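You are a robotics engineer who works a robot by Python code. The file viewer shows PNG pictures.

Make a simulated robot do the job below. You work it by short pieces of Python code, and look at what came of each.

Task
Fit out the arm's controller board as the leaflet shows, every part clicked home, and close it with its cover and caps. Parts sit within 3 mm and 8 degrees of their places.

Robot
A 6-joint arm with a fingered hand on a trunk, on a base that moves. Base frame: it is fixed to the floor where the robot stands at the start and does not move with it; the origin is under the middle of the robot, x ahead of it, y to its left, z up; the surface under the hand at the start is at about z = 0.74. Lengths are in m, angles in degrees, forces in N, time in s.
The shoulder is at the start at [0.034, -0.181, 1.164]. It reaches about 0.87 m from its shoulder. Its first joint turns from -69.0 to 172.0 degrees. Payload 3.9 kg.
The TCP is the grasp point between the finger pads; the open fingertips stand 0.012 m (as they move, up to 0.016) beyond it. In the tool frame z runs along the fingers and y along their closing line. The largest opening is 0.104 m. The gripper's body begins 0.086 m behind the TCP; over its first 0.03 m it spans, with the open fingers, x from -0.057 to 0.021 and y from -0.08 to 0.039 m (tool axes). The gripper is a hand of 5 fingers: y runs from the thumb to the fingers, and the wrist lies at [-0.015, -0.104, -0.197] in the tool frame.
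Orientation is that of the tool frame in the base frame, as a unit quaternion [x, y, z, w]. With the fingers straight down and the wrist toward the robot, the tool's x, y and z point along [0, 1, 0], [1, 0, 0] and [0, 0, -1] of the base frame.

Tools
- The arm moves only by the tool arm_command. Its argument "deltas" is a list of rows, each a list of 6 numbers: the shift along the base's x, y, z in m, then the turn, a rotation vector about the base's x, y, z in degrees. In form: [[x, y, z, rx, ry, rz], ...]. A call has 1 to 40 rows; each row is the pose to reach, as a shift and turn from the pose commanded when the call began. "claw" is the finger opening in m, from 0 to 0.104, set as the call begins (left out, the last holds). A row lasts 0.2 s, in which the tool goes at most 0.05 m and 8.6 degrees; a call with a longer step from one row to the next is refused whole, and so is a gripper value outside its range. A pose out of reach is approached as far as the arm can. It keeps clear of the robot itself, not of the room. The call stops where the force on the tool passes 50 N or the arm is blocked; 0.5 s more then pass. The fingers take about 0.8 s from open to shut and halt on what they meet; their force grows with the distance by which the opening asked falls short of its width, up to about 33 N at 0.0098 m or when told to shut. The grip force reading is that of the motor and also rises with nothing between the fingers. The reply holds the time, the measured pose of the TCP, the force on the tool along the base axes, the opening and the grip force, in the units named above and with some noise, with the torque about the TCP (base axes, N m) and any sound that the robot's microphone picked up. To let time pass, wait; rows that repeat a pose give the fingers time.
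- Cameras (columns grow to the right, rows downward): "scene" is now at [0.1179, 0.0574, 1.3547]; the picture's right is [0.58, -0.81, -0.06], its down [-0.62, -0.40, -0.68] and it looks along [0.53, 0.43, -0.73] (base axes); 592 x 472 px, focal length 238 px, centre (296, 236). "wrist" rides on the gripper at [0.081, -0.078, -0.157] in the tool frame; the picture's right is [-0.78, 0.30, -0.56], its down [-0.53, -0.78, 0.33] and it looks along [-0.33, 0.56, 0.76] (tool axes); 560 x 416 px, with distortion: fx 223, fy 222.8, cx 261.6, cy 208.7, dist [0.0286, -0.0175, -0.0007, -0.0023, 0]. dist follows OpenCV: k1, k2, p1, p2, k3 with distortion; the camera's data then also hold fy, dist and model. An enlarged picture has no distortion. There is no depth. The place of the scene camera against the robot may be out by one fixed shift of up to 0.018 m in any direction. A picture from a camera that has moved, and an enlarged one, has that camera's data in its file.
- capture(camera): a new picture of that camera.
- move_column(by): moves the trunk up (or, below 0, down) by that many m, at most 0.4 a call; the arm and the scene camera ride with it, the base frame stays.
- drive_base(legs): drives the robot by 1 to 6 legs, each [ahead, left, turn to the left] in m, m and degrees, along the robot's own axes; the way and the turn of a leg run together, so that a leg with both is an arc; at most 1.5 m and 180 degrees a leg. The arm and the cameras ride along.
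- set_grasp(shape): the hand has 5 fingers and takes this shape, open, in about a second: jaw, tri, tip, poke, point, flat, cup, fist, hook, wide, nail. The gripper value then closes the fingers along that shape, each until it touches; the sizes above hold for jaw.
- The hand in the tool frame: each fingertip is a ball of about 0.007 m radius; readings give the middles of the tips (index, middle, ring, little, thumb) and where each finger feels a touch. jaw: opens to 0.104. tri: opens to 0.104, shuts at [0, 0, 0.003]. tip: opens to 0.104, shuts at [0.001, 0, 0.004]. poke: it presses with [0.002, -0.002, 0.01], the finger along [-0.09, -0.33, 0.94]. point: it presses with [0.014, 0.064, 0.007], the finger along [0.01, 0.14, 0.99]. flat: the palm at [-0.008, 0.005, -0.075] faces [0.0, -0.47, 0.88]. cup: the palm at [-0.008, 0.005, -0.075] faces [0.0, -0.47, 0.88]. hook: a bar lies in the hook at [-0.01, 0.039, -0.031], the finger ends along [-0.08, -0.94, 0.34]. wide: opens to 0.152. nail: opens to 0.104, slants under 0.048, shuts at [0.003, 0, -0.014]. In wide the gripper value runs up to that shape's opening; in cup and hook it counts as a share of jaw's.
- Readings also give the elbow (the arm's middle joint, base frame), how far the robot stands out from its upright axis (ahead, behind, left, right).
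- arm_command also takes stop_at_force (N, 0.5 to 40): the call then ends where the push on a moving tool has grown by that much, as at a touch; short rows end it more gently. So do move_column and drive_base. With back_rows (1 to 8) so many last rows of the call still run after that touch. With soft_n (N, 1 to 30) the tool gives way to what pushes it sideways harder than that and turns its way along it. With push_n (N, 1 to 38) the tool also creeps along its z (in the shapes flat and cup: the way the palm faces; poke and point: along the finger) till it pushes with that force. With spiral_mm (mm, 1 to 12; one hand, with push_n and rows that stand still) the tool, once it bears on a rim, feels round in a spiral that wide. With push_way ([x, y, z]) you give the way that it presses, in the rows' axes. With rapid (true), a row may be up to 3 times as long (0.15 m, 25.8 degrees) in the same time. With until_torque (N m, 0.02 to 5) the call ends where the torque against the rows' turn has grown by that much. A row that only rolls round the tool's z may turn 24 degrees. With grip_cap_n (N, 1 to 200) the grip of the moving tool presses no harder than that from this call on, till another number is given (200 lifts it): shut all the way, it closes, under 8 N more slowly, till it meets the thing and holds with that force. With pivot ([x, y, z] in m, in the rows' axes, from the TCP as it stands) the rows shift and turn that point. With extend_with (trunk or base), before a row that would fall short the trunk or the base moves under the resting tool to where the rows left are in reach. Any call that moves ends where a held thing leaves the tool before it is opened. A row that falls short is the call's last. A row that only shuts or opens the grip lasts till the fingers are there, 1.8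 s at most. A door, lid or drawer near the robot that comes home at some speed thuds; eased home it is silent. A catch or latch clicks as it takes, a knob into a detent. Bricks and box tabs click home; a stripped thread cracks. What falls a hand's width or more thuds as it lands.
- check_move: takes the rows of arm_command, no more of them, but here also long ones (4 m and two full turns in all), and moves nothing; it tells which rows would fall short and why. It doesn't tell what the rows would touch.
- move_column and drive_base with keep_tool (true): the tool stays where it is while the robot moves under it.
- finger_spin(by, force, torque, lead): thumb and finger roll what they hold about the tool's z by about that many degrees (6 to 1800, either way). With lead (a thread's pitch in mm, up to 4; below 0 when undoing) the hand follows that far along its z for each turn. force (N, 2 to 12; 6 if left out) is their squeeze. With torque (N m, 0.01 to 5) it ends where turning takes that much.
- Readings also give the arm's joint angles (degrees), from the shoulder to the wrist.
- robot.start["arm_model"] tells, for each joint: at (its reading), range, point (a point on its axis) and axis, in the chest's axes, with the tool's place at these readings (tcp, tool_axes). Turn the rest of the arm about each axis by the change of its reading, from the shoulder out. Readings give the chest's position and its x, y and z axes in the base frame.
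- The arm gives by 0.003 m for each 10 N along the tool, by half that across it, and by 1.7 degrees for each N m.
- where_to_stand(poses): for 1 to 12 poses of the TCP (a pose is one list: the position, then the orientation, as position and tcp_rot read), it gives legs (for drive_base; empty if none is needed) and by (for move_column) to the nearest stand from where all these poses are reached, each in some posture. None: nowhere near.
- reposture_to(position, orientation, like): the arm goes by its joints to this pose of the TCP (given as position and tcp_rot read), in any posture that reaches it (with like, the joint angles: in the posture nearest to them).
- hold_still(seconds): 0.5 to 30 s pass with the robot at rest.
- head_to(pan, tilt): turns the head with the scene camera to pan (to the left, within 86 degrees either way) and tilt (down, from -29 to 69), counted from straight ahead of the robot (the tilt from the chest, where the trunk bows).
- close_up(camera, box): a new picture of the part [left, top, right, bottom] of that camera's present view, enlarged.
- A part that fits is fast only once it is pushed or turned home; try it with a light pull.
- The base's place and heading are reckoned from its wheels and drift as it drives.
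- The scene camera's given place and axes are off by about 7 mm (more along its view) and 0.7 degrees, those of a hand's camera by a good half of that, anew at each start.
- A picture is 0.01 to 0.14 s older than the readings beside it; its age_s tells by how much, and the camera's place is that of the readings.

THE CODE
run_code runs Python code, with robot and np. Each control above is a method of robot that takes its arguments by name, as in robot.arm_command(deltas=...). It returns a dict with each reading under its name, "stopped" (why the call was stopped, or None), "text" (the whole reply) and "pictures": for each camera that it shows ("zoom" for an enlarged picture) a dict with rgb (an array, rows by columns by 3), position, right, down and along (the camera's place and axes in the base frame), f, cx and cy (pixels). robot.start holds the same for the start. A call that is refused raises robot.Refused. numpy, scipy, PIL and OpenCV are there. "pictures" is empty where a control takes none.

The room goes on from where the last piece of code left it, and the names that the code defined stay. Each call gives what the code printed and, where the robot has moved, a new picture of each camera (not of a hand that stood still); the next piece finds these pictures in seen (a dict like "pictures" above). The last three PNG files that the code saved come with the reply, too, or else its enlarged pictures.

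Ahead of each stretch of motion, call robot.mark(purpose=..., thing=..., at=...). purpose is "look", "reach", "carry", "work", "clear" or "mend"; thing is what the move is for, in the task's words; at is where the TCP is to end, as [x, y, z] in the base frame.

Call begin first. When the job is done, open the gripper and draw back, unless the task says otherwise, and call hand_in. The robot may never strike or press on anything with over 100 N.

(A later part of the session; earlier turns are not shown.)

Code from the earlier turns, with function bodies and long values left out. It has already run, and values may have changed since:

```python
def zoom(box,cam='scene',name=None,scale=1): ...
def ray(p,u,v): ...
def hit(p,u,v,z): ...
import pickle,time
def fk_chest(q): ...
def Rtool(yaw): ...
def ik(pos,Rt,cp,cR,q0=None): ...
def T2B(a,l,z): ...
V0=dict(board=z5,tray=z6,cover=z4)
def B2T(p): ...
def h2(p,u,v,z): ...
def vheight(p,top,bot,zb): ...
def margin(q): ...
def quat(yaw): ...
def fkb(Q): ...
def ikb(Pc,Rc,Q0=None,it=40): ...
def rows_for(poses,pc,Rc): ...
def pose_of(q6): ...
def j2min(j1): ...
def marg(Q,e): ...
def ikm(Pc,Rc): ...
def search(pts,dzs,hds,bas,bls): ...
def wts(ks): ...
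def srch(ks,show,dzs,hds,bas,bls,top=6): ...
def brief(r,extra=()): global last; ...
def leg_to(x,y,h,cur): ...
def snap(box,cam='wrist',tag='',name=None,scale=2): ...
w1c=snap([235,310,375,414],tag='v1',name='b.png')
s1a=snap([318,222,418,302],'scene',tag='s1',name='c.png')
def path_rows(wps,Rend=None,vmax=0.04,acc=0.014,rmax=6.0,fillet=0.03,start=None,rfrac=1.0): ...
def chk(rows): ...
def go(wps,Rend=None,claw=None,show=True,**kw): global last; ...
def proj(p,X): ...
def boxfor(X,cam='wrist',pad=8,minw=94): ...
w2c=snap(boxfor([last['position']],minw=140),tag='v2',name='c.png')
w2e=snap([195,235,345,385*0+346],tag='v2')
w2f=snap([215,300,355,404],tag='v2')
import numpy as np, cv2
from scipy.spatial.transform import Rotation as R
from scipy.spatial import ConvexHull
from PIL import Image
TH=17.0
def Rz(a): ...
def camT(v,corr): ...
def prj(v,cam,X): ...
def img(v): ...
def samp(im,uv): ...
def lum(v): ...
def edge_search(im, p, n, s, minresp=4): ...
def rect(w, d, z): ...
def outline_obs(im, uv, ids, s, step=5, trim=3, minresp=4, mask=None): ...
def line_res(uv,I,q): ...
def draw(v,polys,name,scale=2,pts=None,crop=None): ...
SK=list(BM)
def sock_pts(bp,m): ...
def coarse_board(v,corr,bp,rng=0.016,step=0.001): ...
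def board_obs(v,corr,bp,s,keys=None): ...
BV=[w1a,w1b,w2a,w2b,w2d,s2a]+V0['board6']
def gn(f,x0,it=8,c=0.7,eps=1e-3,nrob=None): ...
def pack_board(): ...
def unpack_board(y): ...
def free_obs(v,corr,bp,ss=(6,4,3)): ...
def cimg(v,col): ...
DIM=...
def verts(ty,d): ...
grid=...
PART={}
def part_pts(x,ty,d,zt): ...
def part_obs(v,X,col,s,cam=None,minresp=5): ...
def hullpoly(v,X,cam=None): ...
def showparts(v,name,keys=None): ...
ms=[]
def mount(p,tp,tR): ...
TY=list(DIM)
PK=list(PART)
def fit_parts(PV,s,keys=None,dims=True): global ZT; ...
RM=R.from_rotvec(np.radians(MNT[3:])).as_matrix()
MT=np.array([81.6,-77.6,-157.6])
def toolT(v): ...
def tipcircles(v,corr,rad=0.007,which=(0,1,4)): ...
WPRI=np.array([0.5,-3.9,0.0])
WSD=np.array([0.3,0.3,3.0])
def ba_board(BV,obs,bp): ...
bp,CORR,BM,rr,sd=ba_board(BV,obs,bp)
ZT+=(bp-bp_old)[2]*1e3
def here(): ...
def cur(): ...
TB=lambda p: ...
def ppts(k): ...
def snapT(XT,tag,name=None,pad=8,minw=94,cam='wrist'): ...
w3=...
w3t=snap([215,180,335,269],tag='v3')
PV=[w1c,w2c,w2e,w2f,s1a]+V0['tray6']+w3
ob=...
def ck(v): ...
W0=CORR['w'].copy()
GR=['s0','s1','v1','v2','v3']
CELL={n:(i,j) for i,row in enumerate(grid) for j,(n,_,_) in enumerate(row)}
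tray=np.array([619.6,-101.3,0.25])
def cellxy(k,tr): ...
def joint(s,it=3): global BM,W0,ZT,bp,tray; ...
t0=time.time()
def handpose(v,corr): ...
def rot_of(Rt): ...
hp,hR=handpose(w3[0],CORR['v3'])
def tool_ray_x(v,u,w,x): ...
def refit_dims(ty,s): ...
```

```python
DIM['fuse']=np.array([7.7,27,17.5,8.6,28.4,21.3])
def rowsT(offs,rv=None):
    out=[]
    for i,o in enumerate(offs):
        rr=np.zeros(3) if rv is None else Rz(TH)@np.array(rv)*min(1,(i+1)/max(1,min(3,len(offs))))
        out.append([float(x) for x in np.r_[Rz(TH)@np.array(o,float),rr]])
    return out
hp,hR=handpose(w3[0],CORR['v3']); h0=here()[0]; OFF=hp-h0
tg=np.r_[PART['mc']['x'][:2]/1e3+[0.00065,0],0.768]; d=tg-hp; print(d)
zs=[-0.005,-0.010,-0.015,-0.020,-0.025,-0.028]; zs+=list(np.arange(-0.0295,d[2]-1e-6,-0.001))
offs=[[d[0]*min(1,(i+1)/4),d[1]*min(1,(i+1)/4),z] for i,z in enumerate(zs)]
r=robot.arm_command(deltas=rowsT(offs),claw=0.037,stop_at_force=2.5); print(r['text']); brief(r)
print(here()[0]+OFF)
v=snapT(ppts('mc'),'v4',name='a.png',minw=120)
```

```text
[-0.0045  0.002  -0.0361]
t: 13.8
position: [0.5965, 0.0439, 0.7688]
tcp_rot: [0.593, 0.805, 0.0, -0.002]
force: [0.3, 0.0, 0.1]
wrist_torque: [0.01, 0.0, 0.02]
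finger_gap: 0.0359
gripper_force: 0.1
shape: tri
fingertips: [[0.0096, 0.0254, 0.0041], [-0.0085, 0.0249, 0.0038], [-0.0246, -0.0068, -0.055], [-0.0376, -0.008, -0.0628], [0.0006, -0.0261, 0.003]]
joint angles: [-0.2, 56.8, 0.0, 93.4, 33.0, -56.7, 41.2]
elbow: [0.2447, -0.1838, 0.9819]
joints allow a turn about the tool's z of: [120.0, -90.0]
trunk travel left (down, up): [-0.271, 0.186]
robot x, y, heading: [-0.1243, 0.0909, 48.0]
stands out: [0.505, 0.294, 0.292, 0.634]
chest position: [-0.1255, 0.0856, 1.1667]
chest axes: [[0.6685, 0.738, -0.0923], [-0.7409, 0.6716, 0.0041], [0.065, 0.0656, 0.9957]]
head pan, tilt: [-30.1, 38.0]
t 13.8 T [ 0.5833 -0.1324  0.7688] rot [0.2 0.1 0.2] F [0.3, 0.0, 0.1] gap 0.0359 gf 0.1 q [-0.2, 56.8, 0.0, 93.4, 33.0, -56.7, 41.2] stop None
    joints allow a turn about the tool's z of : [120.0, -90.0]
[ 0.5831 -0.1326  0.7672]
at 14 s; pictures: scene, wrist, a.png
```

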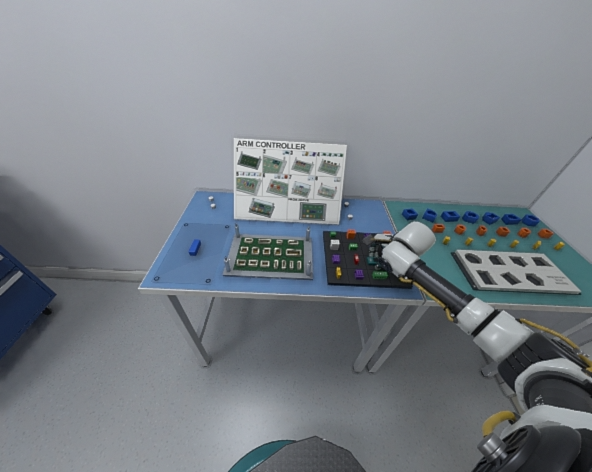

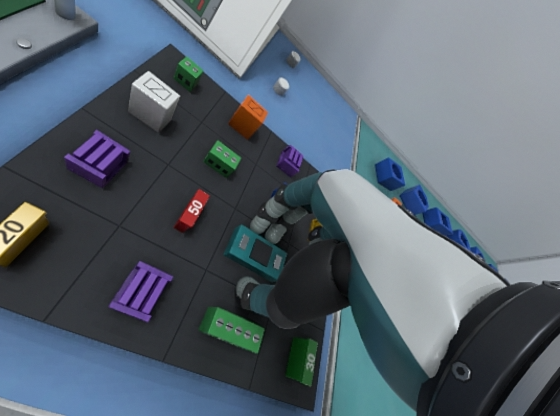

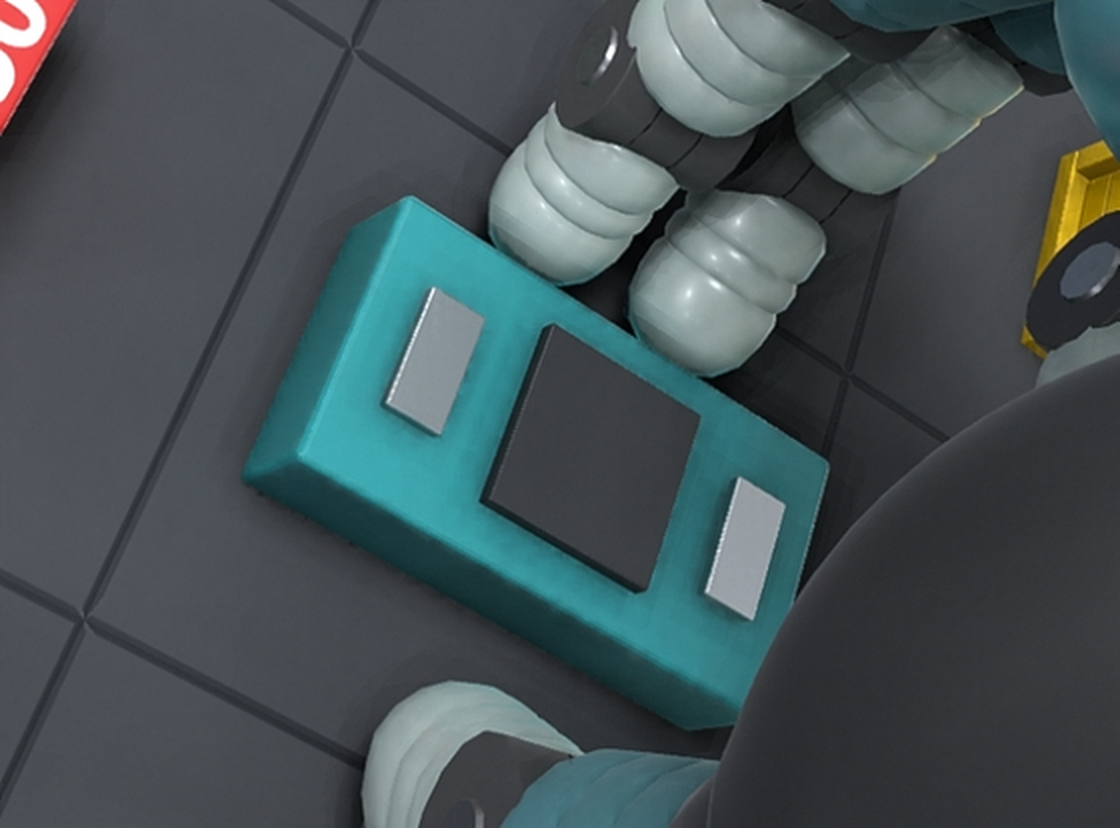

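```python
INTRAY=list(PK); PLACED={}
def struct_obs(v,corr,s,keysP,keysS):
    cam=camT(v,corr); Xs=[];Is=[];qs=[];n=0
    sc=max(0.6,v['f']/1300*0.2/np.linalg.norm(cam[0]-(ppts(keysP[0]).mean(0) if keysP else bp[:3]))) if v['cam']=='wrist' else 0.6
    for k in keysP:
        X=ppts(k); I,q=part_obs(v,X,PART[k]['col'],s,cam=cam)
        if len(q)>=8: Xs.append(X);Is.append(I+n);qs.append(q);n+=len(X)
    if keysS:
        for k,I,q in board_obs(v,corr,bp,s,keysS):
            Xs.append(sock_pts(bp,BM[k]));Is.append(I+n);qs.append(q);n+=4
    if not Xs: return None
    return np.concatenate(Xs),np.concatenate(Is),np.concatenate(qs)
def fit_view(vs,corr0,keysP=(),keysS=(),ss=(10,7,4,3),sdr=0.15,sdt=2.0):
    c=np.array(corr0,float)
    for s in ss:
        ob=[(v,struct_obs(v,c,s,list(keysP),list(keysS))) for v in vs]; ob=[(v,o) for v,o in ob if o is not None]
        def f(x): return np.concatenate([line_res(prj(v,camT(v,x),X),I,q) for v,(X,I,q) in ob]+[(x-corr0)/np.r_[[sdr]*3,[sdt]*3]])
        c,r,sd=gn(f,c,it=4,nrob=6)
    return c,np.median(np.abs(r)),len(r),np.mean(np.abs(r)<1)
w4=[v]+[snapT(np.concatenate([ppts(k) for k in ks]),'v4') for ks in (['p3','fr'],['t5','fg'],['t2','ro1','t3'],['p1','rw'])]
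c4,e,n,inl=fit_view(w4,CORR['v3'],INTRAY); print(c4.round(2),e,n,inl); CORR['v4']=c4
hp4,hR4=handpose(w4[0],c4); print(hp4,rot_of(hR4),hp4-hp)
ms.append(mount(w4[0],w4[0]['tp'],w4[0]['tR'])); print(np.array(ms))
_=draw(v,[(u,(255,0,0)) for u in tipcircles(v,W0)]+[(hullpoly(v,ppts('mc')),(255,255,255))],'a.png')
s4=snap([340,215,438,293],'scene',tag='s1',name='b.png')
```

```text
[-0.2   0.01 -0.3   2.14 -4.77  1.66] 0.22154561480034163 738 0.8970189701897019
[ 0.5846 -0.1334  0.7689] [-0.0537  0.1287  0.2676] [-0.006   0.0017 -0.0352]
[[  82.0245  -78.2245 -158.5737  -38.5847   38.4425  143.7836]
 [  82.3887  -77.3756 -157.9061  -38.6856   38.3851  143.5969]
 [  81.2777  -76.1027 -156.8967  -38.6195   38.3623  143.6517]
 [  80.548   -78.7686 -157.3549  -38.7521   38.3561  143.5666]
 [  82.2117  -77.7259 -156.552   -38.7747   38.2878  143.6321]]
at 14 s; pictures: a.png, b.png
```

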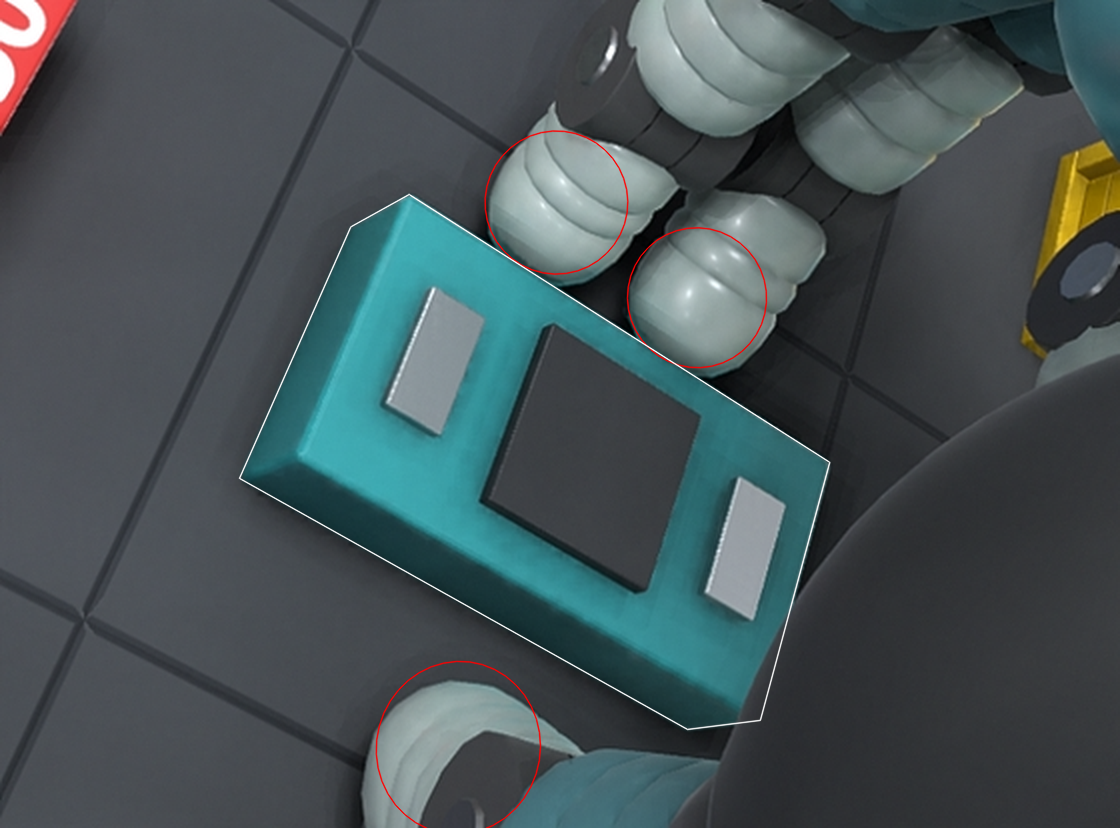

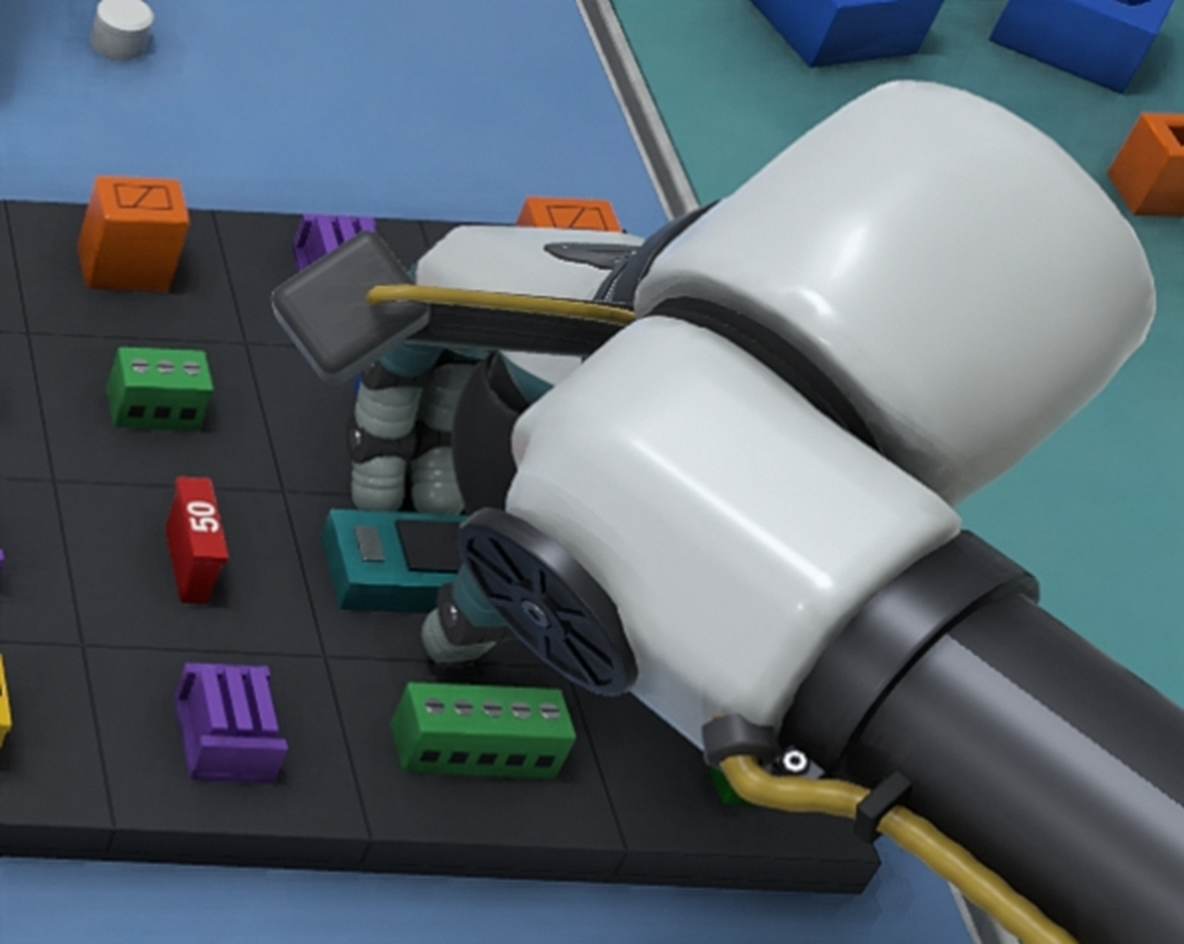

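```python
cs,e,n,inl=fit_view([s4],CORR['s1'],['ro1','t3','fr','p3','t5','mc'],ss=(5,3,2),sdr=0.1,sdt=2); print(cs.round(2),e,n,inl)
def circle_fit(v,c0,r0,a0,a1,s=4):
    c=np.array(c0,float); r_=r0
    im=img(v)[...,0]  # red channel: tips are pale, background dark or teal
    for it in range(3):
        th=np.radians(np.linspace(a0,a1,30)); N=np.c_[np.cos(th),np.sin(th)]
        q,ok,g=edge_search(im,c+N*r_,N,s if it==0 else 2.5,3); q=q[ok]
        x,_,_=gn(lambda x:np.r_[np.linalg.norm(q-x[:2],axis=1)-x[2],(x[2]-r0)*0.5],np.r_[c,r_],nrob=1); c=x[:2]; r_=x[2]
    return c,r_,q
def rayT(v,corr,uv):
    c,Rc=camT(v,corr); d=Rc@np.array([(uv[0]-v['cx'])/v['f'],(uv[1]-v['cy'])/v['f'],1]); return c,d/np.linalg.norm(d)
def tri2(rs):
    A=sum(np.eye(3)-np.outer(d,d) for o,d in rs); b=sum((np.eye(3)-np.outer(d,d))@o for o,d in rs); X=np.linalg.solve(A,b)
    return X,[np.linalg.norm(np.cross(X-o,d)) for o,d in rs]
polys=[[],[]];ptsl=[[],[]]
for nm,cw,csn,i in (('index',(279,107),(188,243),0),('middle',(350,152),(220,245),1)):
    a=circle_fit(w4[0],cw,35,50,200); b=circle_fit(s4,csn,13,0,180,3)
    X,er=tri2([rayT(w4[0],c4,a[0]),rayT(s4,cs,b[0])])
    print(nm,a[:2],b[:2],X,np.round(er,5),'tool',(hR4.T@(X-hp4)*1e3).round(1),w4[0]['tips'][i]*1e3,'radius',a[1]/w4[0]['f']*(X-camT(w4[0],c4)[0])@camT(w4[0],c4)[1][:,2])
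    th=np.linspace(0,6.283,40)
    for j,c in enumerate((a,b)): polys[j].append((c[0]+c[1]*np.c_[np.cos(th),np.sin(th)],(255,0,0))); ptsl[j]+=list(c[2])
Image.fromarray(draw(w4[0],polys[0],None,3)[150:650,650:1250]).save('a.png'); Image.fromarray(draw(s4,polys[1],None,6)[1200:1700,950:1550]).save('b.png')
```

```text
[ -0.41  -0.16  -0.62 -10.32  -3.03  10.1 ] 0.16300046423459302 175 0.9714285714285714
index (array([278.8756, 107.5222]), np.float64(35.1338940898347)) (array([188.3442, 240.5908]), np.float64(13.421837496188337)) [ 0.598  -0.1167  0.7828] [0.0004 0.0004] tool [ 16.6  13.5 -13.9] [ 9.6 25.4  4.1] radius 0.006121477495741428
middle (array([350.0162, 151.7723]), np.float64(36.04286299518418)) (array([217.6355, 241.113 ]), np.float64(12.97866121735277)) [ 0.5988 -0.1331  0.7826] [0.0005 0.0005] tool [  0.2  14.1 -13.7] [-8.5 24.9  3.8] radius 0.0064903508118630574
at 14 s; pictures: a.png, b.png
```

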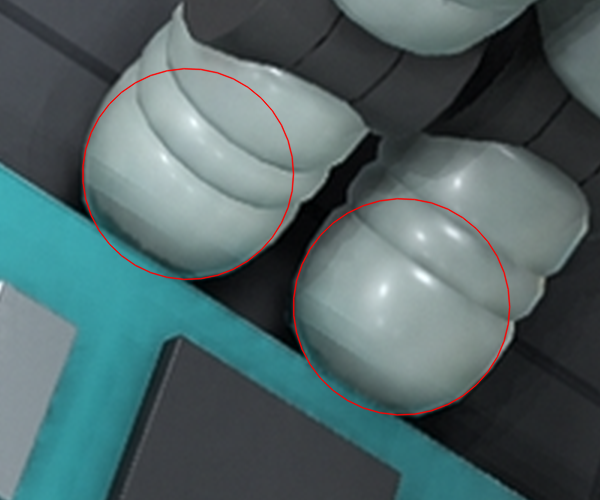

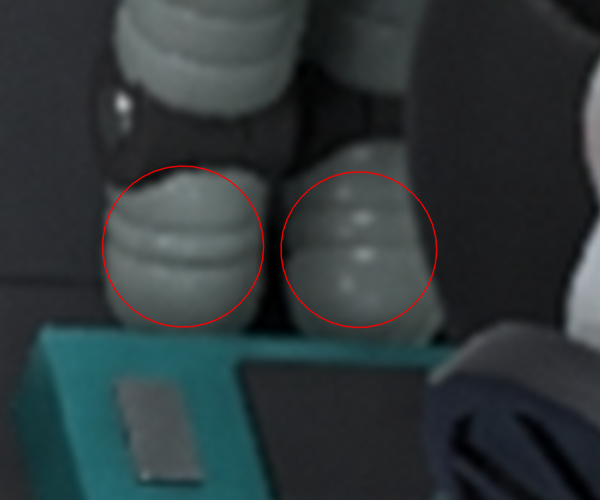

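```python
r=robot.arm_command(deltas=rowsT([[0.0022,0.0003,-0.0005]]*4),claw=0.0,grip_cap_n=25); print(r['text']); last=r
v=snapT(ppts('mc'),'v5',name='a.png',minw=120)
w5=[v]+[snapT(np.concatenate([ppts(k) for k in ks]),'v5') for ks in (['p3','fr'],['t5','fg'],['t2','ro1','t3'])]
c5,e,n,inl=fit_view(w5,CORR['v3'],[k for k in INTRAY if k!='mc']); print(c5.round(2),e,n,inl); CORR['v5']=c5
hp5,hR5=handpose(v,c5); print(hp5,rot_of(hR5),'part in tool',hR5.T@(np.r_[PART['mc']['x'][:2],ZT]/1e3-hp5))
_=draw(v,[(u,(255,0,0)) for u in tipcircles(v,W0)]+[(hullpoly(v,ppts('mc')),(255,255,255))],'a.png')
```

```text
t: 15.1
position: [0.6006, 0.0445, 0.7675]
tcp_rot: [0.593, 0.805, 0.0, -0.002]
force: [0.5, 0.5, 0.5]
mean force: [0.86, 0.48, 0.48]
wrist_torque: [0.04, -0.08, -0.01]
finger_gap: 0.0241
gripper_force: 24.7
shape: tri
fingertips: [[0.0098, 0.0204, 0.0046], [-0.0086, 0.0194, 0.004], [-0.0255, -0.0068, -0.0583], [-0.0369, -0.0082, -0.0646], [0.0, -0.0159, 0.0015]]
touch: [[0.0092, 0.0156, 0.0042], [-0.009, 0.0146, 0.0044], -, -, [-0.0001, -0.0118, 0.0014]]
joint angles: [0.6, 56.1, 0.0, 92.8, 32.8, -56.9, 40.5]
elbow: [0.2463, -0.1785, 0.9769]
joints allow a turn about the tool's z of: [120.0, -90.0]
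trunk travel left (down, up): [-0.271, 0.186]
robot x, y, heading: [-0.1243, 0.0909, 48.0]
stands out: [0.503, 0.294, 0.292, 0.635]
chest position: [-0.1252, 0.0857, 1.1667]
chest axes: [[0.6684, 0.738, -0.0925], [-0.7409, 0.6716, 0.0042], [0.0652, 0.0657, 0.9957]]
head pan, tilt: [-30.1, 38.0]
[-0.22 -0.06 -0.33  2.75 -4.27  2.13] 0.26157234514979777 507 0.8698224852071006
[ 0.5868 -0.1332  0.7677] [-0.0419  0.0943  0.2653] part in tool [ 0.0001 -0.0013  0.0086]
at 15 s; pictures: scene, wrist, a.png
```

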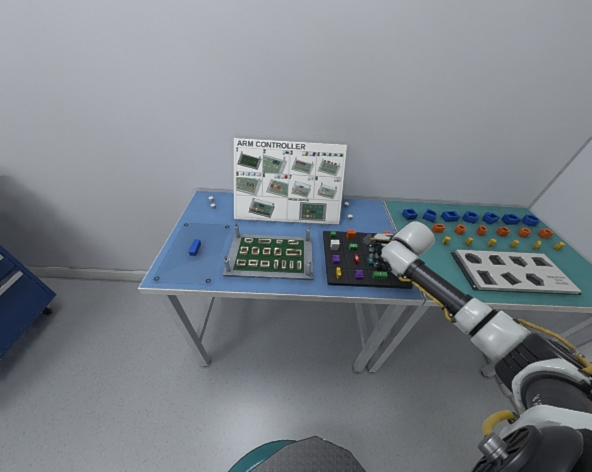

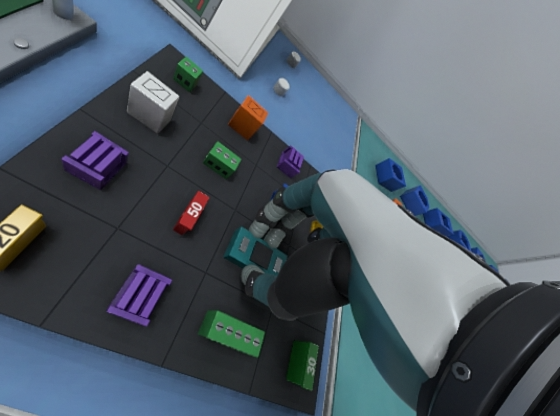

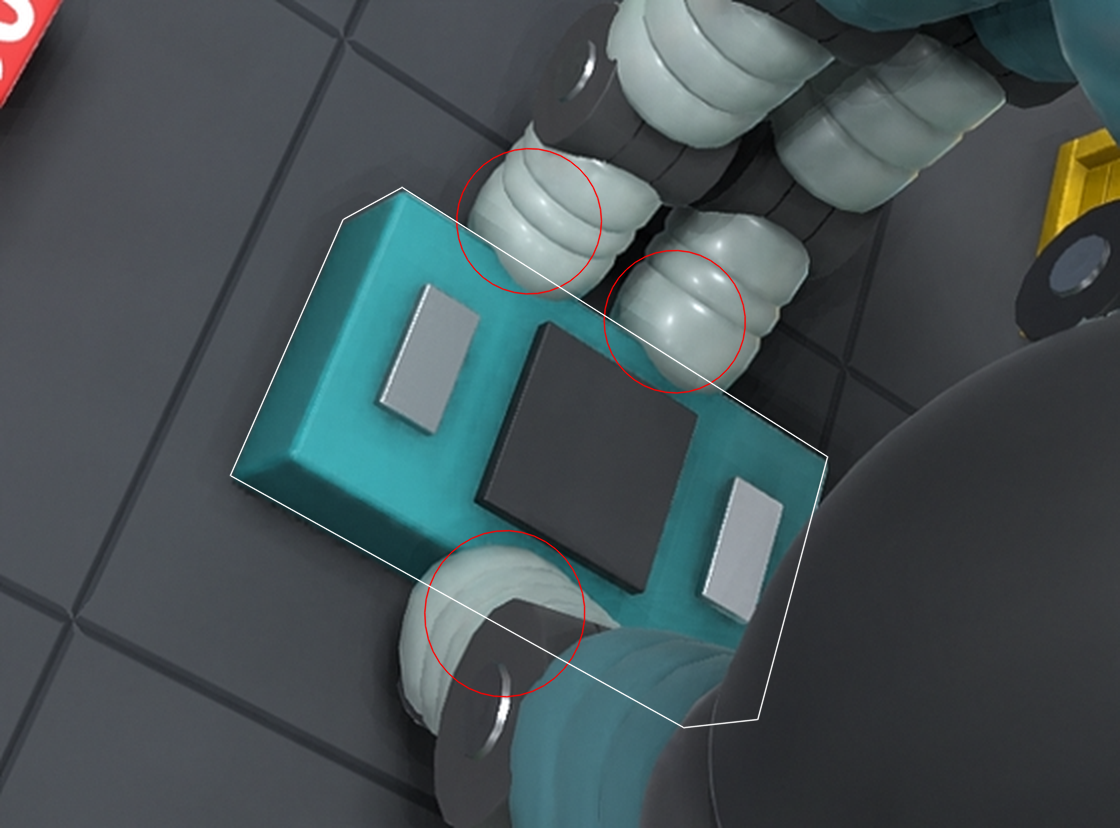

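```python
dW=np.array([-0.4,-0.35,5.05]); sh=camT(w5[0],np.zeros(6))[1]@dW*1e-3; print(sh)
for g in CORR:
    if g[0]=='s':
        vv={'s0':V0['board6'][0],'s1':s1a}[g]; CORR[g]=CORR[g]+np.r_[0,0,0,camT(vv,np.zeros(6))[1].T@sh*1e3]
    else: CORR[g]=CORR[g]+np.r_[0,0,0,dW]
W0=CORR['w']; bp=bp+np.r_[sh,0]; tray=tray+np.r_[sh[:2]*1e3,0]; ZT+=sh[2]*1e3
for k in PK: PART[k]['x']=np.r_[cellxy(k,tray),tray[2]]
hp5,hR5=handpose(w5[0],CORR['v5']); inh=hR5.T@(np.r_[PART['mc']['x'][:2],ZT]/1e3-hp5); print(hp5,inh,bp,ZT,W0)
def sockc(k): return sock_pts(bp,BM[k]).mean(0)
def goT(hp,wps,rot=None,hR=None,**kw):
    """rows through table-frame waypoints, from the hand's pose hp as measured"""
    st=(TB(hp),Rz(TH)@(hR if hR is not None else Rtool(0)))
    return go([TB(w) for w in wps],None if rot is None else Rz(TH)@rot,start=st,**kw)
seat=sockc('mc')-hR5@inh; print(seat)
robot.mark(purpose='carry',thing='controller module into its socket',at=[float(x) for x in TB(seat)])
INTRAY.remove('mc')
r=goT(hp5,[hp5+[0,0,0.05],[seat[0],seat[1],0.82],seat+[0,0,0.018]],fillet=[0.03,0.028])
print(r['fingertips'],r.get('touch'))
v=snapT(np.r_[sock_pts(bp,BM['mc']),sock_pts(bp,BM['mc'])+[0,0,0.03]],'v6',name='a.png',minw=110)
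w6=[v,snapT(np.concatenate([sock_pts(bp,BM[k]) for k in ('d3','d4','f1','f2','f3')]),'v6',name='b.png'),snapT(np.concatenate([sock_pts(bp,BM[k]) for k in ('t5','t2','d4')]),'v6')]
```

```text
[ 0.003  -0.0012 -0.004 ]
[ 0.5868 -0.1332  0.7677] [-0.0011  0.0017  0.0125] [0.6047 0.2178 0.7621 0.2876] 755.1229050819825 [-0.2271 -0.0968 -0.2348  0.1287 -4.2422  6.2311]
[0.6095 0.1409 0.7746]
t 17.8 T [0.6103 0.1429 0.7939] rot [0.  0.2 0.2] F [0.4, -0.7, 0.4] gap 0.0223 gf 25.3 q [36.3, 8.6, 0.0, 79.0, -9.5, -77.4, 27.7] stop None
    touch : [[0.0084, 0.0163, 0.0023], [-0.0075, 0.0153, 0.0041], None, None, [0.0, -0.0105, 0.0014]]
    joints allow a turn about the tool's z of : [80.0, -100.0]
[[0.0098, 0.0204, 0.0046], [-0.0079, 0.0199, 0.0043], [-0.0252, -0.0038, -0.0657], [-0.0376, -0.0044, -0.0709], [0.0, -0.0159, 0.0015]] [[0.0084, 0.0163, 0.0023], [-0.0075, 0.0153, 0.0041], None, None, [0.0, -0.0105, 0.0014]]
at 18 s; pictures: scene, wrist, a.png, b.png
```

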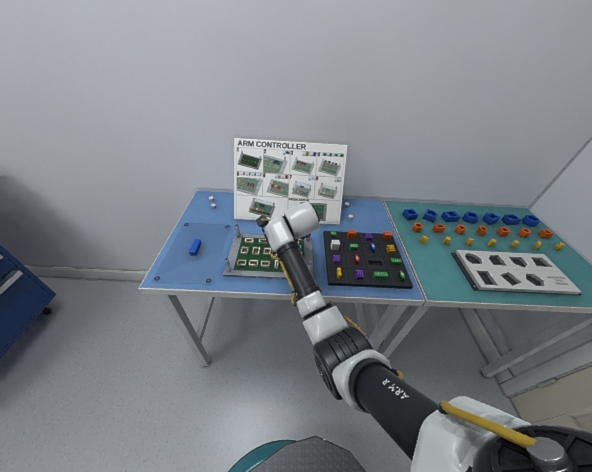

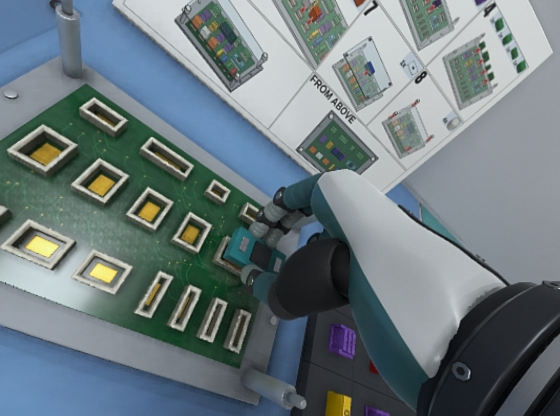

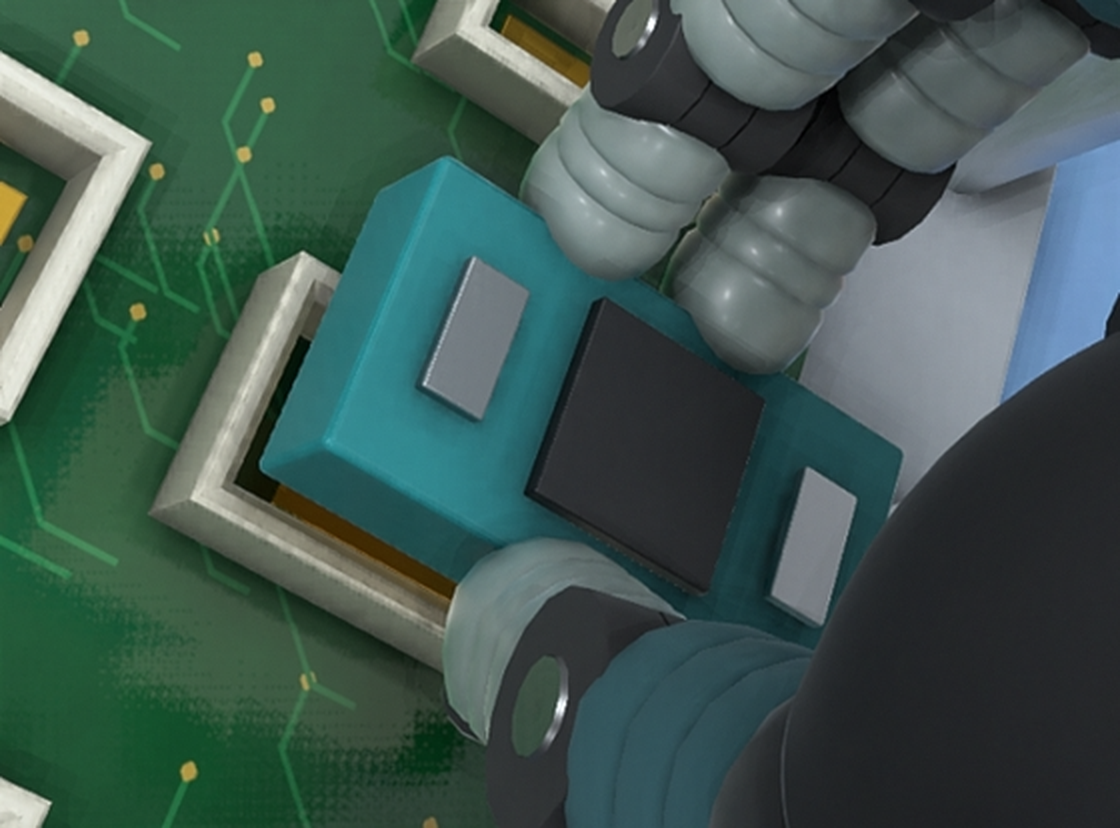

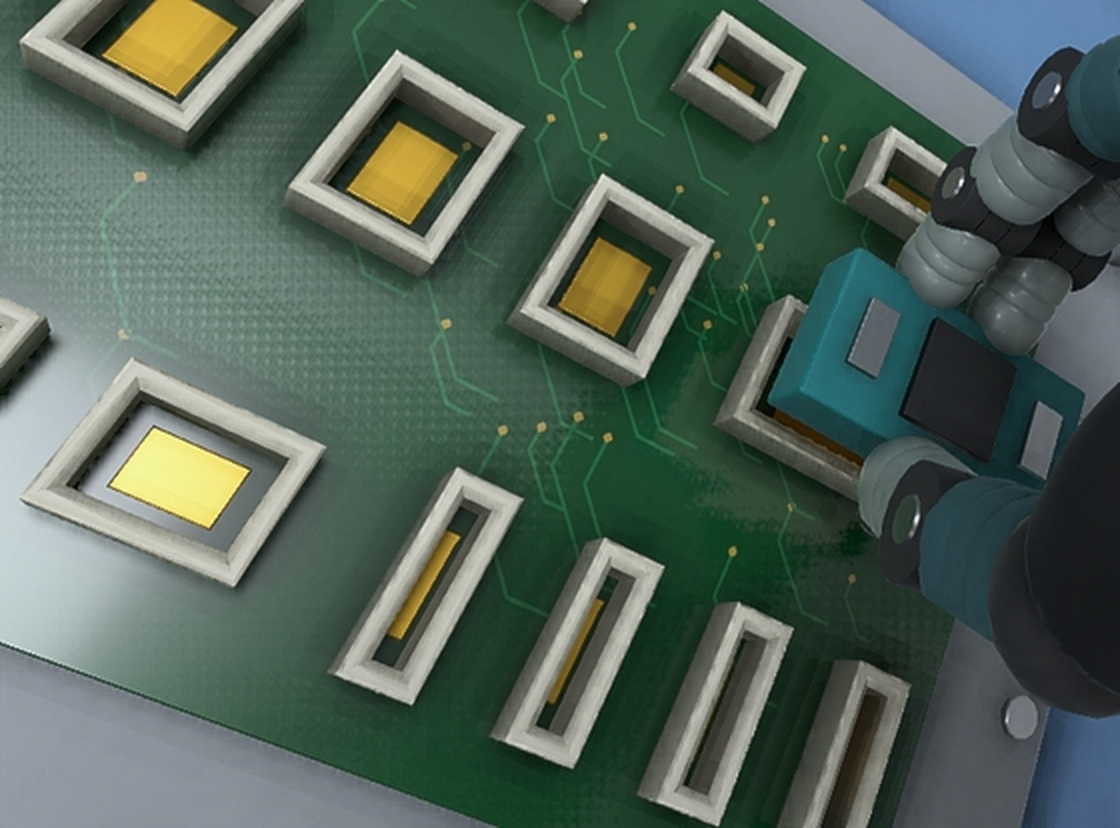

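```python
FREE=list(SK)
c6,e,n,inl=fit_view(w6,W0,[],FREE,ss=(12,8,5,3)); print(c6.round(2),e,n,inl); CORR['v6']=c6
hp6,hR6=handpose(w6[0],c6); print(hp6,rot_of(hR6))
HUE=dict(orange=(0,20),green=(55,75),purple=(125,142),red=(-8,6),blue=(104,120),yellow=(19,30),teal=(84,97))
def ishue(v,uv,col):
    c=np.stack([samp(img(v)[...,k],uv) for k in range(3)],-1); h=cv2.cvtColor(np.clip(c,0,255).astype(np.uint8)[None],cv2.COLOR_RGB2HSV)[0].astype(float)
    if col=='white': return (h[:,1]<30)&(h[:,2]>90)
    a,b=HUE[col]; return ((h[:,0]-a)%180<=b-a)&(h[:,1]>95)&(h[:,2]>25)
def box_edges(X,campos):
    """visible edges of a box given as bottom 4 + top 4 corners"""
    faces=[(0,1,2,3),(4,5,6,7),(0,1,5,4),(1,2,6,5),(2,3,7,6),(3,0,4,7)]; c=X.mean(0); E={}
    for fc in faces:
        m=X[list(fc)].mean(0)
        if (m-c)@(campos-m)>0:
            for i in range(4): e=tuple(sorted((fc[i],fc[(i+1)%4]))); E[e]=E.get(e,0)+1
    return E
def held_edges(ty,X,campos):
    if len(X)==8: return box_edges(X,campos)
    return None
def free_edge(v,P,N,s):
    ts=np.arange(-s-1,s+1.01,0.25); uv=P[:,None]+ts[None,:,None]*N[:,None]; tg=np.stack([-N[:,1],N[:,0]],1); g=0
    for k in range(3):
        pr=sum(samp(img(v)[...,k],uv+j*tg[:,None]) for j in(-2,0,2))/3; g=g+((pr[:,:-8]-pr[:,8:])/2)**2
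    g=np.sqrt(g); tt=ts[4:-4]; i=np.argmax(g*(1-0.4*(tt/s)**2),1); gm=g[np.arange(len(P)),i]
    w=np.clip(g-0.6*gm[:,None],0,None)*(np.abs(tt[None]-tt[i][:,None])<1.8); t=(w*tt).sum(1)/np.maximum(w.sum(1),1e-9)
    return P+t[:,None]*N,(gm>3)&(i>0)&(i<len(tt)-1)
def held_obs(v,cam,X,col,s,crease=True):
    uv=prj(v,cam,X); hull=list(ConvexHull(uv).vertices); c=uv[hull].mean(0)
    E={tuple(sorted((hull[i],hull[(i+1)%len(hull)]))):1 for i in range(len(hull))}
    if len(X)==8 and crease: E.update({e:n for e,n in box_edges(X,cam[0]).items() if n==2})
    P=[];N=[];I=[];K=[]
    for (i0,i1),n in E.items():
        a,b=uv[i0],uv[i1]; L=np.linalg.norm(b-a)
        if L<14: continue
        t=(b-a)/L; nn=np.array([t[1],-t[0]]); nn=nn if nn@((a+b)/2-c)>0 else -nn
        for x in np.linspace(5,L-5,max(2,int(L/5))): P.append(a+t*x);N.append(nn);I.append((i0,i1));K.append(n)
    P,N,I,K=map(np.array,(P,N,I,K)); q,ok=free_edge(v,P,N,s)
    ins=ishue(v,q-3*N,col); out=ishue(v,q+3*N,col)
    ok&=ins&np.where(K==2,out,~out|(col in('green','white')))
    return I[ok],q[ok]
def held_pts(k,y,hp,hR):
    """y: body-bottom centre in the tool frame (mm), tilt of the part (deg, table axes at rest)"""
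    ty=PART[k]['ty']; Rp=hR@Rtool(0).T@R.from_rotvec(np.radians(y[3:])).as_matrix()
    return verts(ty,DIM[ty])@Rp.T+hp+hR@y[:3]*1e-3, Rp
def fit_held(v,corr,k,y0,ss=(9,6,4,3),sd=(1.5,1.5,1.0,2,2,2),name=None,extra=()):
    cam=camT(v,corr); hp,hR=handpose(v,corr); y=np.array(y0,float)
    for s in ss:
        I,q=held_obs(v,cam,held_pts(k,y,hp,hR)[0],PART[k]['col'],s)
        y,r,sg=gn(lambda y:np.r_[line_res(prj(v,cam,held_pts(k,y,hp,hR)[0]),I,q)*0.5,(y-y0)/np.array(sd)],y,it=4,nrob=6,c=0.4)
    if name:
        X=held_pts(k,y,hp,hR)[0]
        draw(v,[(hullpoly(v,X,cam),(255,255,255)),(prj(v,cam,X[-4:]),(255,255,255))]+[(prj(v,cam,sock_pts(bp,BM[j])),(255,0,0)) for j in SK]+list(extra),name,pts=q)
    return y,np.median(np.abs(r))*2,len(q),sg
y0=np.r_[inh*1e3,0,0,0]
y,e,n,sg=fit_held(w6[0],c6,'mc',y0,name='a.png'); print(y0,y.round(2),e,n,sg.round(2))
```

```text
[-0.19 -0.13 -0.29  0.24 -3.11  6.86] 0.14567297197471873 681 0.9794419970631424
[0.6094 0.1421 0.7924] [0.0287 0.1642 0.2653]
[-1.1046  1.6755 12.539   0.      0.      0.    ] [-0.77  1.15 12.71  0.88  0.58 -0.06] 0.21291070967927794 161 [0.19 0.21 0.39 0.32 0.42 0.18]
at 18 s; pictures: a.png
```

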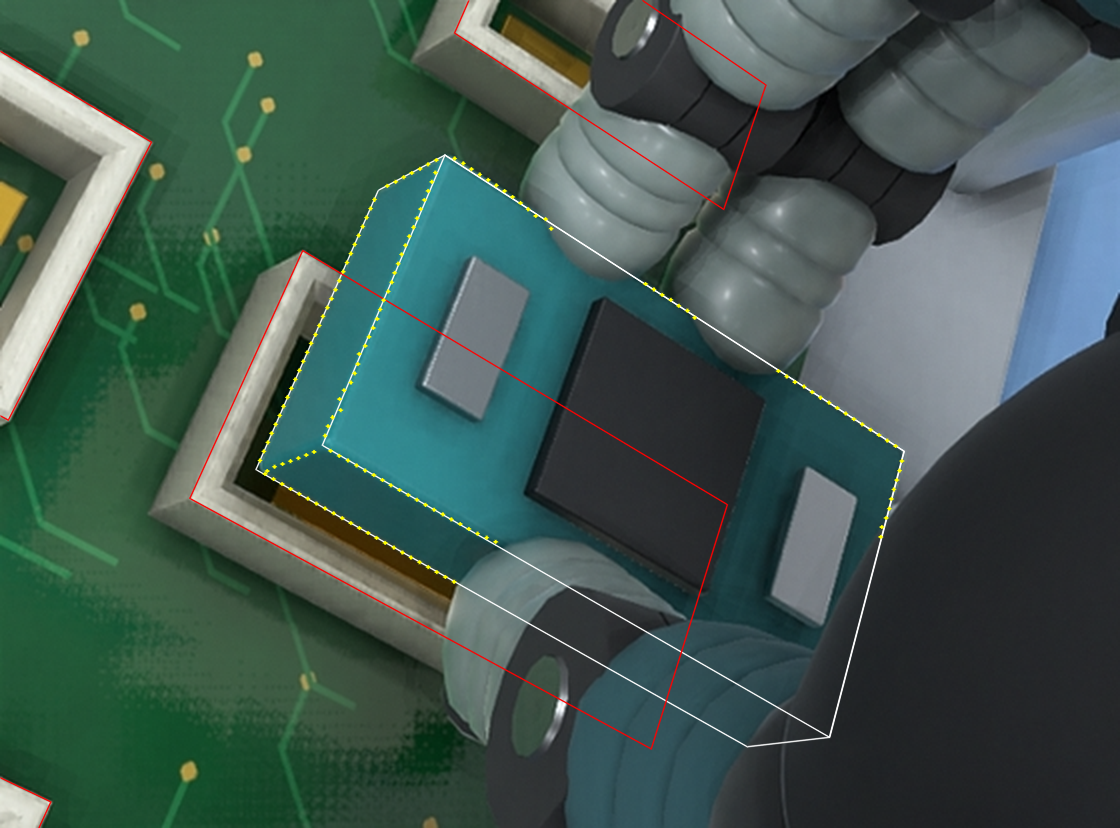

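```python
pw=hp6+hR6@y[:3]*1e-3; d=sockc('mc')-pw; print(d)
robot.mark(purpose='work',thing='controller module into its socket',at=[float(x) for x in TB(hp6+d)])
zs=[-0.003,-0.006,-0.009]+list(np.arange(-0.0115,d[2]-0.0041,-0.002))
zs+= [zs[-1]]*2
offs=[[d[0]*min(1,(i+1)/2),d[1]*min(1,(i+1)/2),z] for i,z in enumerate(zs)]; print(zs)
r=robot.arm_command(deltas=rowsT(offs),stop_at_force=20); print(r['text']); last=r
def look_board(k,tag,names=(None,None)):
    c=sockc(k); near=sorted([j for j in FREE if j!=k and sockc(j)[1]>c[1]-0.03],key=lambda j:np.linalg.norm(sockc(j)-c))
    vs=[snapT(np.r_[sock_pts(bp,BM[k]),sock_pts(bp,BM[k])+[0,0,0.03]],tag,name=names[0],minw=110)]
    for grp in (near[:3],near[3:7]):
        if grp: vs.append(snapT(np.concatenate([sock_pts(bp,BM[j]) for j in grp]),tag))
    return vs
w7=look_board('mc','v7')
c7,e,n,inl=fit_view(w7,W0,[],[j for j in FREE if j!='mc'],ss=(12,8,5,3)); print(c7.round(2),e,n,inl)
hp7,hR7=handpose(w7[0],c7); y7,e,n,sg=fit_held(w7[0],c7,'mc',y,name='a.png'); print(hp7,y7.round(2),e,n,'part-socket',(hp7+hR7@y7[:3]*1e-3-sockc('mc'))*1e3)
```

```text
[ 0.0006 -0.0015 -0.0177]
[-0.003, -0.006, -0.009, np.float64(-0.0115), np.float64(-0.0135), np.float64(-0.0155), np.float64(-0.0175), np.float64(-0.0195), np.float64(-0.0215), np.float64(-0.0215), np.float64(-0.0215)]
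t: 20.1
position: [0.5417, 0.3165, 0.7788]
tcp_rot: [0.593, 0.805, 0.003, 0.001]
force: [-3.3, 0.8, 10.5]
mean force: [-2.68, 1.04, 10.88]
wrist_torque: [-0.07, -0.01, 0.04]
finger_gap: 0.0225
gripper_force: 25.3
shape: tri
fingertips: [[0.0075, 0.0193, 0.0028], [-0.009, 0.0188, 0.0033], [-0.0252, -0.0038, -0.0657], [-0.0376, -0.0044, -0.0709], [-0.0002, -0.0172, 0.0018]]
touch: [[0.008, 0.015, 0.0034], [-0.009, 0.0152, 0.0032], -, -, [0.0, -0.0114, 0.0021]]
joint angles: [35.7, 8.5, 0.0, 76.8, -9.8, -74.3, 28.3]
elbow: [0.1948, 0.102, 0.8986]
joints allow a turn about the tool's z of: [80.0, -90.0]
trunk travel left (down, up): [-0.271, 0.186]
robot x, y, heading: [-0.1243, 0.091, 48.0]
stands out: [0.664, 0.294, 0.292, 0.41]
chest position: [-0.1283, 0.0865, 1.1675]
chest axes: [[0.6686, 0.7379, -0.0918], [-0.741, 0.6715, 0.0013], [0.0626, 0.0672, 0.9958]]
head pan, tilt: [-30.1, 38.0]
[-0.25 -0.08 -0.28  0.57 -4.05  5.9 ] 0.13541806214536756 655 0.9877862595419847
[0.6106 0.1422 0.7785] [-2.29  0.59 11.73 -4.24 -0.26 -0.33] 0.3217631835849839 156 part-socket [0.1218 0.0482 4.7502]
at 20 s; pictures: scene, wrist, a.png
```

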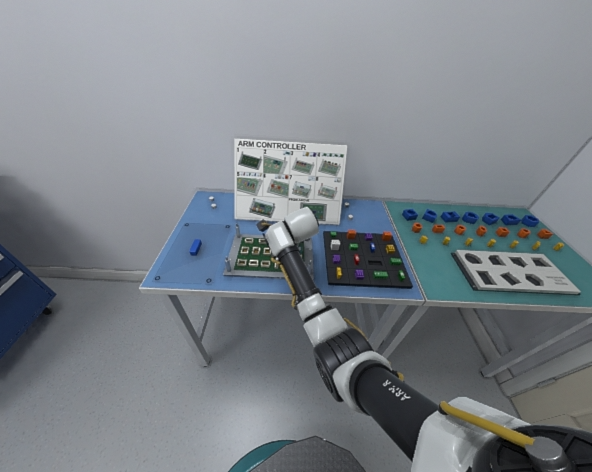

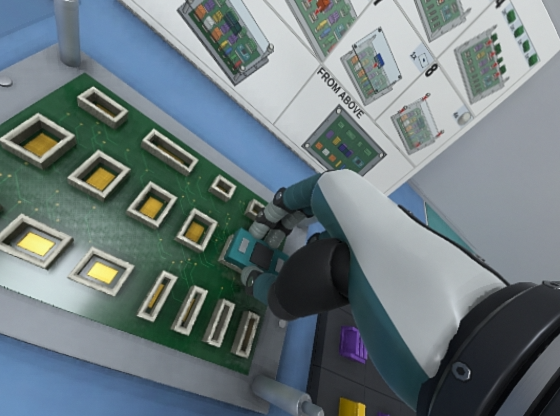

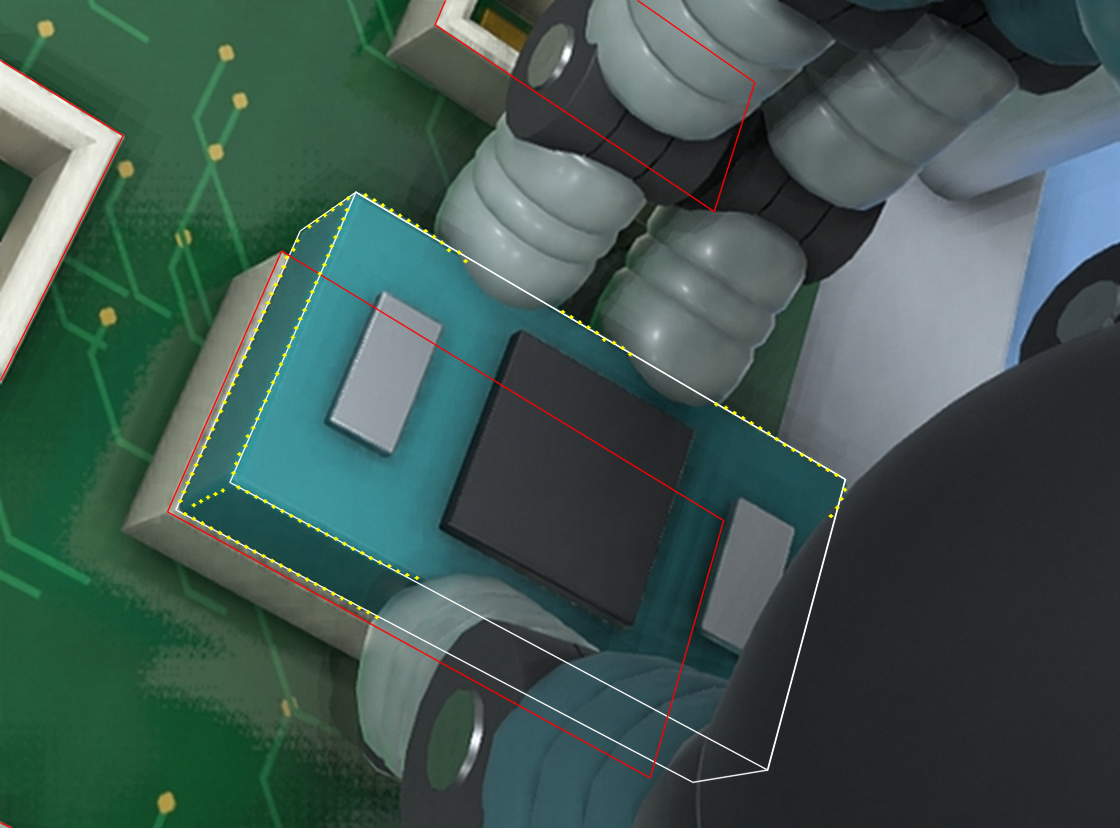

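```python
r=robot.arm_command(deltas=rowsT([[-0.001,0.0012,0]]*4),push_n=18); print(r['text']); last=r
w7=look_board('mc','v7')
c7,e,n,inl=fit_view(w7,W0,[],[j for j in FREE if j!='mc'],ss=(12,8,5,3)); print(c7.round(2),e,n,inl)
hp7,hR7=handpose(w7[0],c7); y7,e,n,sg=fit_held(w7[0],c7,'mc',y7,name='a.png'); print(hp7,rot_of(hR7),y7.round(2),e,n,'part-socket',(hp7+hR7@y7[:3]*1e-3-sockc('mc'))*1e3)
```

```text
t: 21.1
position: [0.5439, 0.3164, 0.7766]
tcp_rot: [0.594, 0.805, 0.005, 0.001]
force: [-3.7, 0.1, 16.2]
mean force: [-3.18, 0.42, 14.54]
wrist_torque: [-0.11, 0.01, 0.05]
finger_gap: 0.0227
gripper_force: 24.9
shape: tri
fingertips: [[0.0075, 0.0193, 0.0028], [-0.0094, 0.018, 0.0033], [-0.0252, -0.0038, -0.0657], [-0.0376, -0.0044, -0.0709], [-0.0002, -0.0172, 0.0018]]
touch: [[0.008, 0.015, 0.0032], [-0.0087, 0.0137, 0.003], -, -, [0.0007, -0.0133, 0.0024]]
joint angles: [35.7, 8.4, 0.0, 76.3, -10.0, -73.6, 28.5]
elbow: [0.1948, 0.102, 0.8986]
joints allow a turn about the tool's z of: [80.0, -90.0]
trunk travel left (down, up): [-0.271, 0.186]
robot x, y, heading: [-0.1243, 0.0909, 48.0]
stands out: [0.665, 0.294, 0.292, 0.41]
chest position: [-0.1292, 0.0859, 1.1668]
chest axes: [[0.6687, 0.7379, -0.0911], [-0.7409, 0.6716, 0.0009], [0.0618, 0.0669, 0.9958]]
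head pan, tilt: [-30.1, 38.0]
[-0.28 -0.11 -0.38  0.28 -2.63  6.48] 0.142822467377977 645 0.9813953488372092
[0.6108 0.1429 0.7768] [ 0.1206 -0.5404  0.3325] [-2.73  0.4  11.06 -6.64 -0.45 -0.41] 0.23440340702222784 152 part-socket [0.1163 0.3759 3.7088]
at 21 s; pictures: scene, wrist, a.png
```

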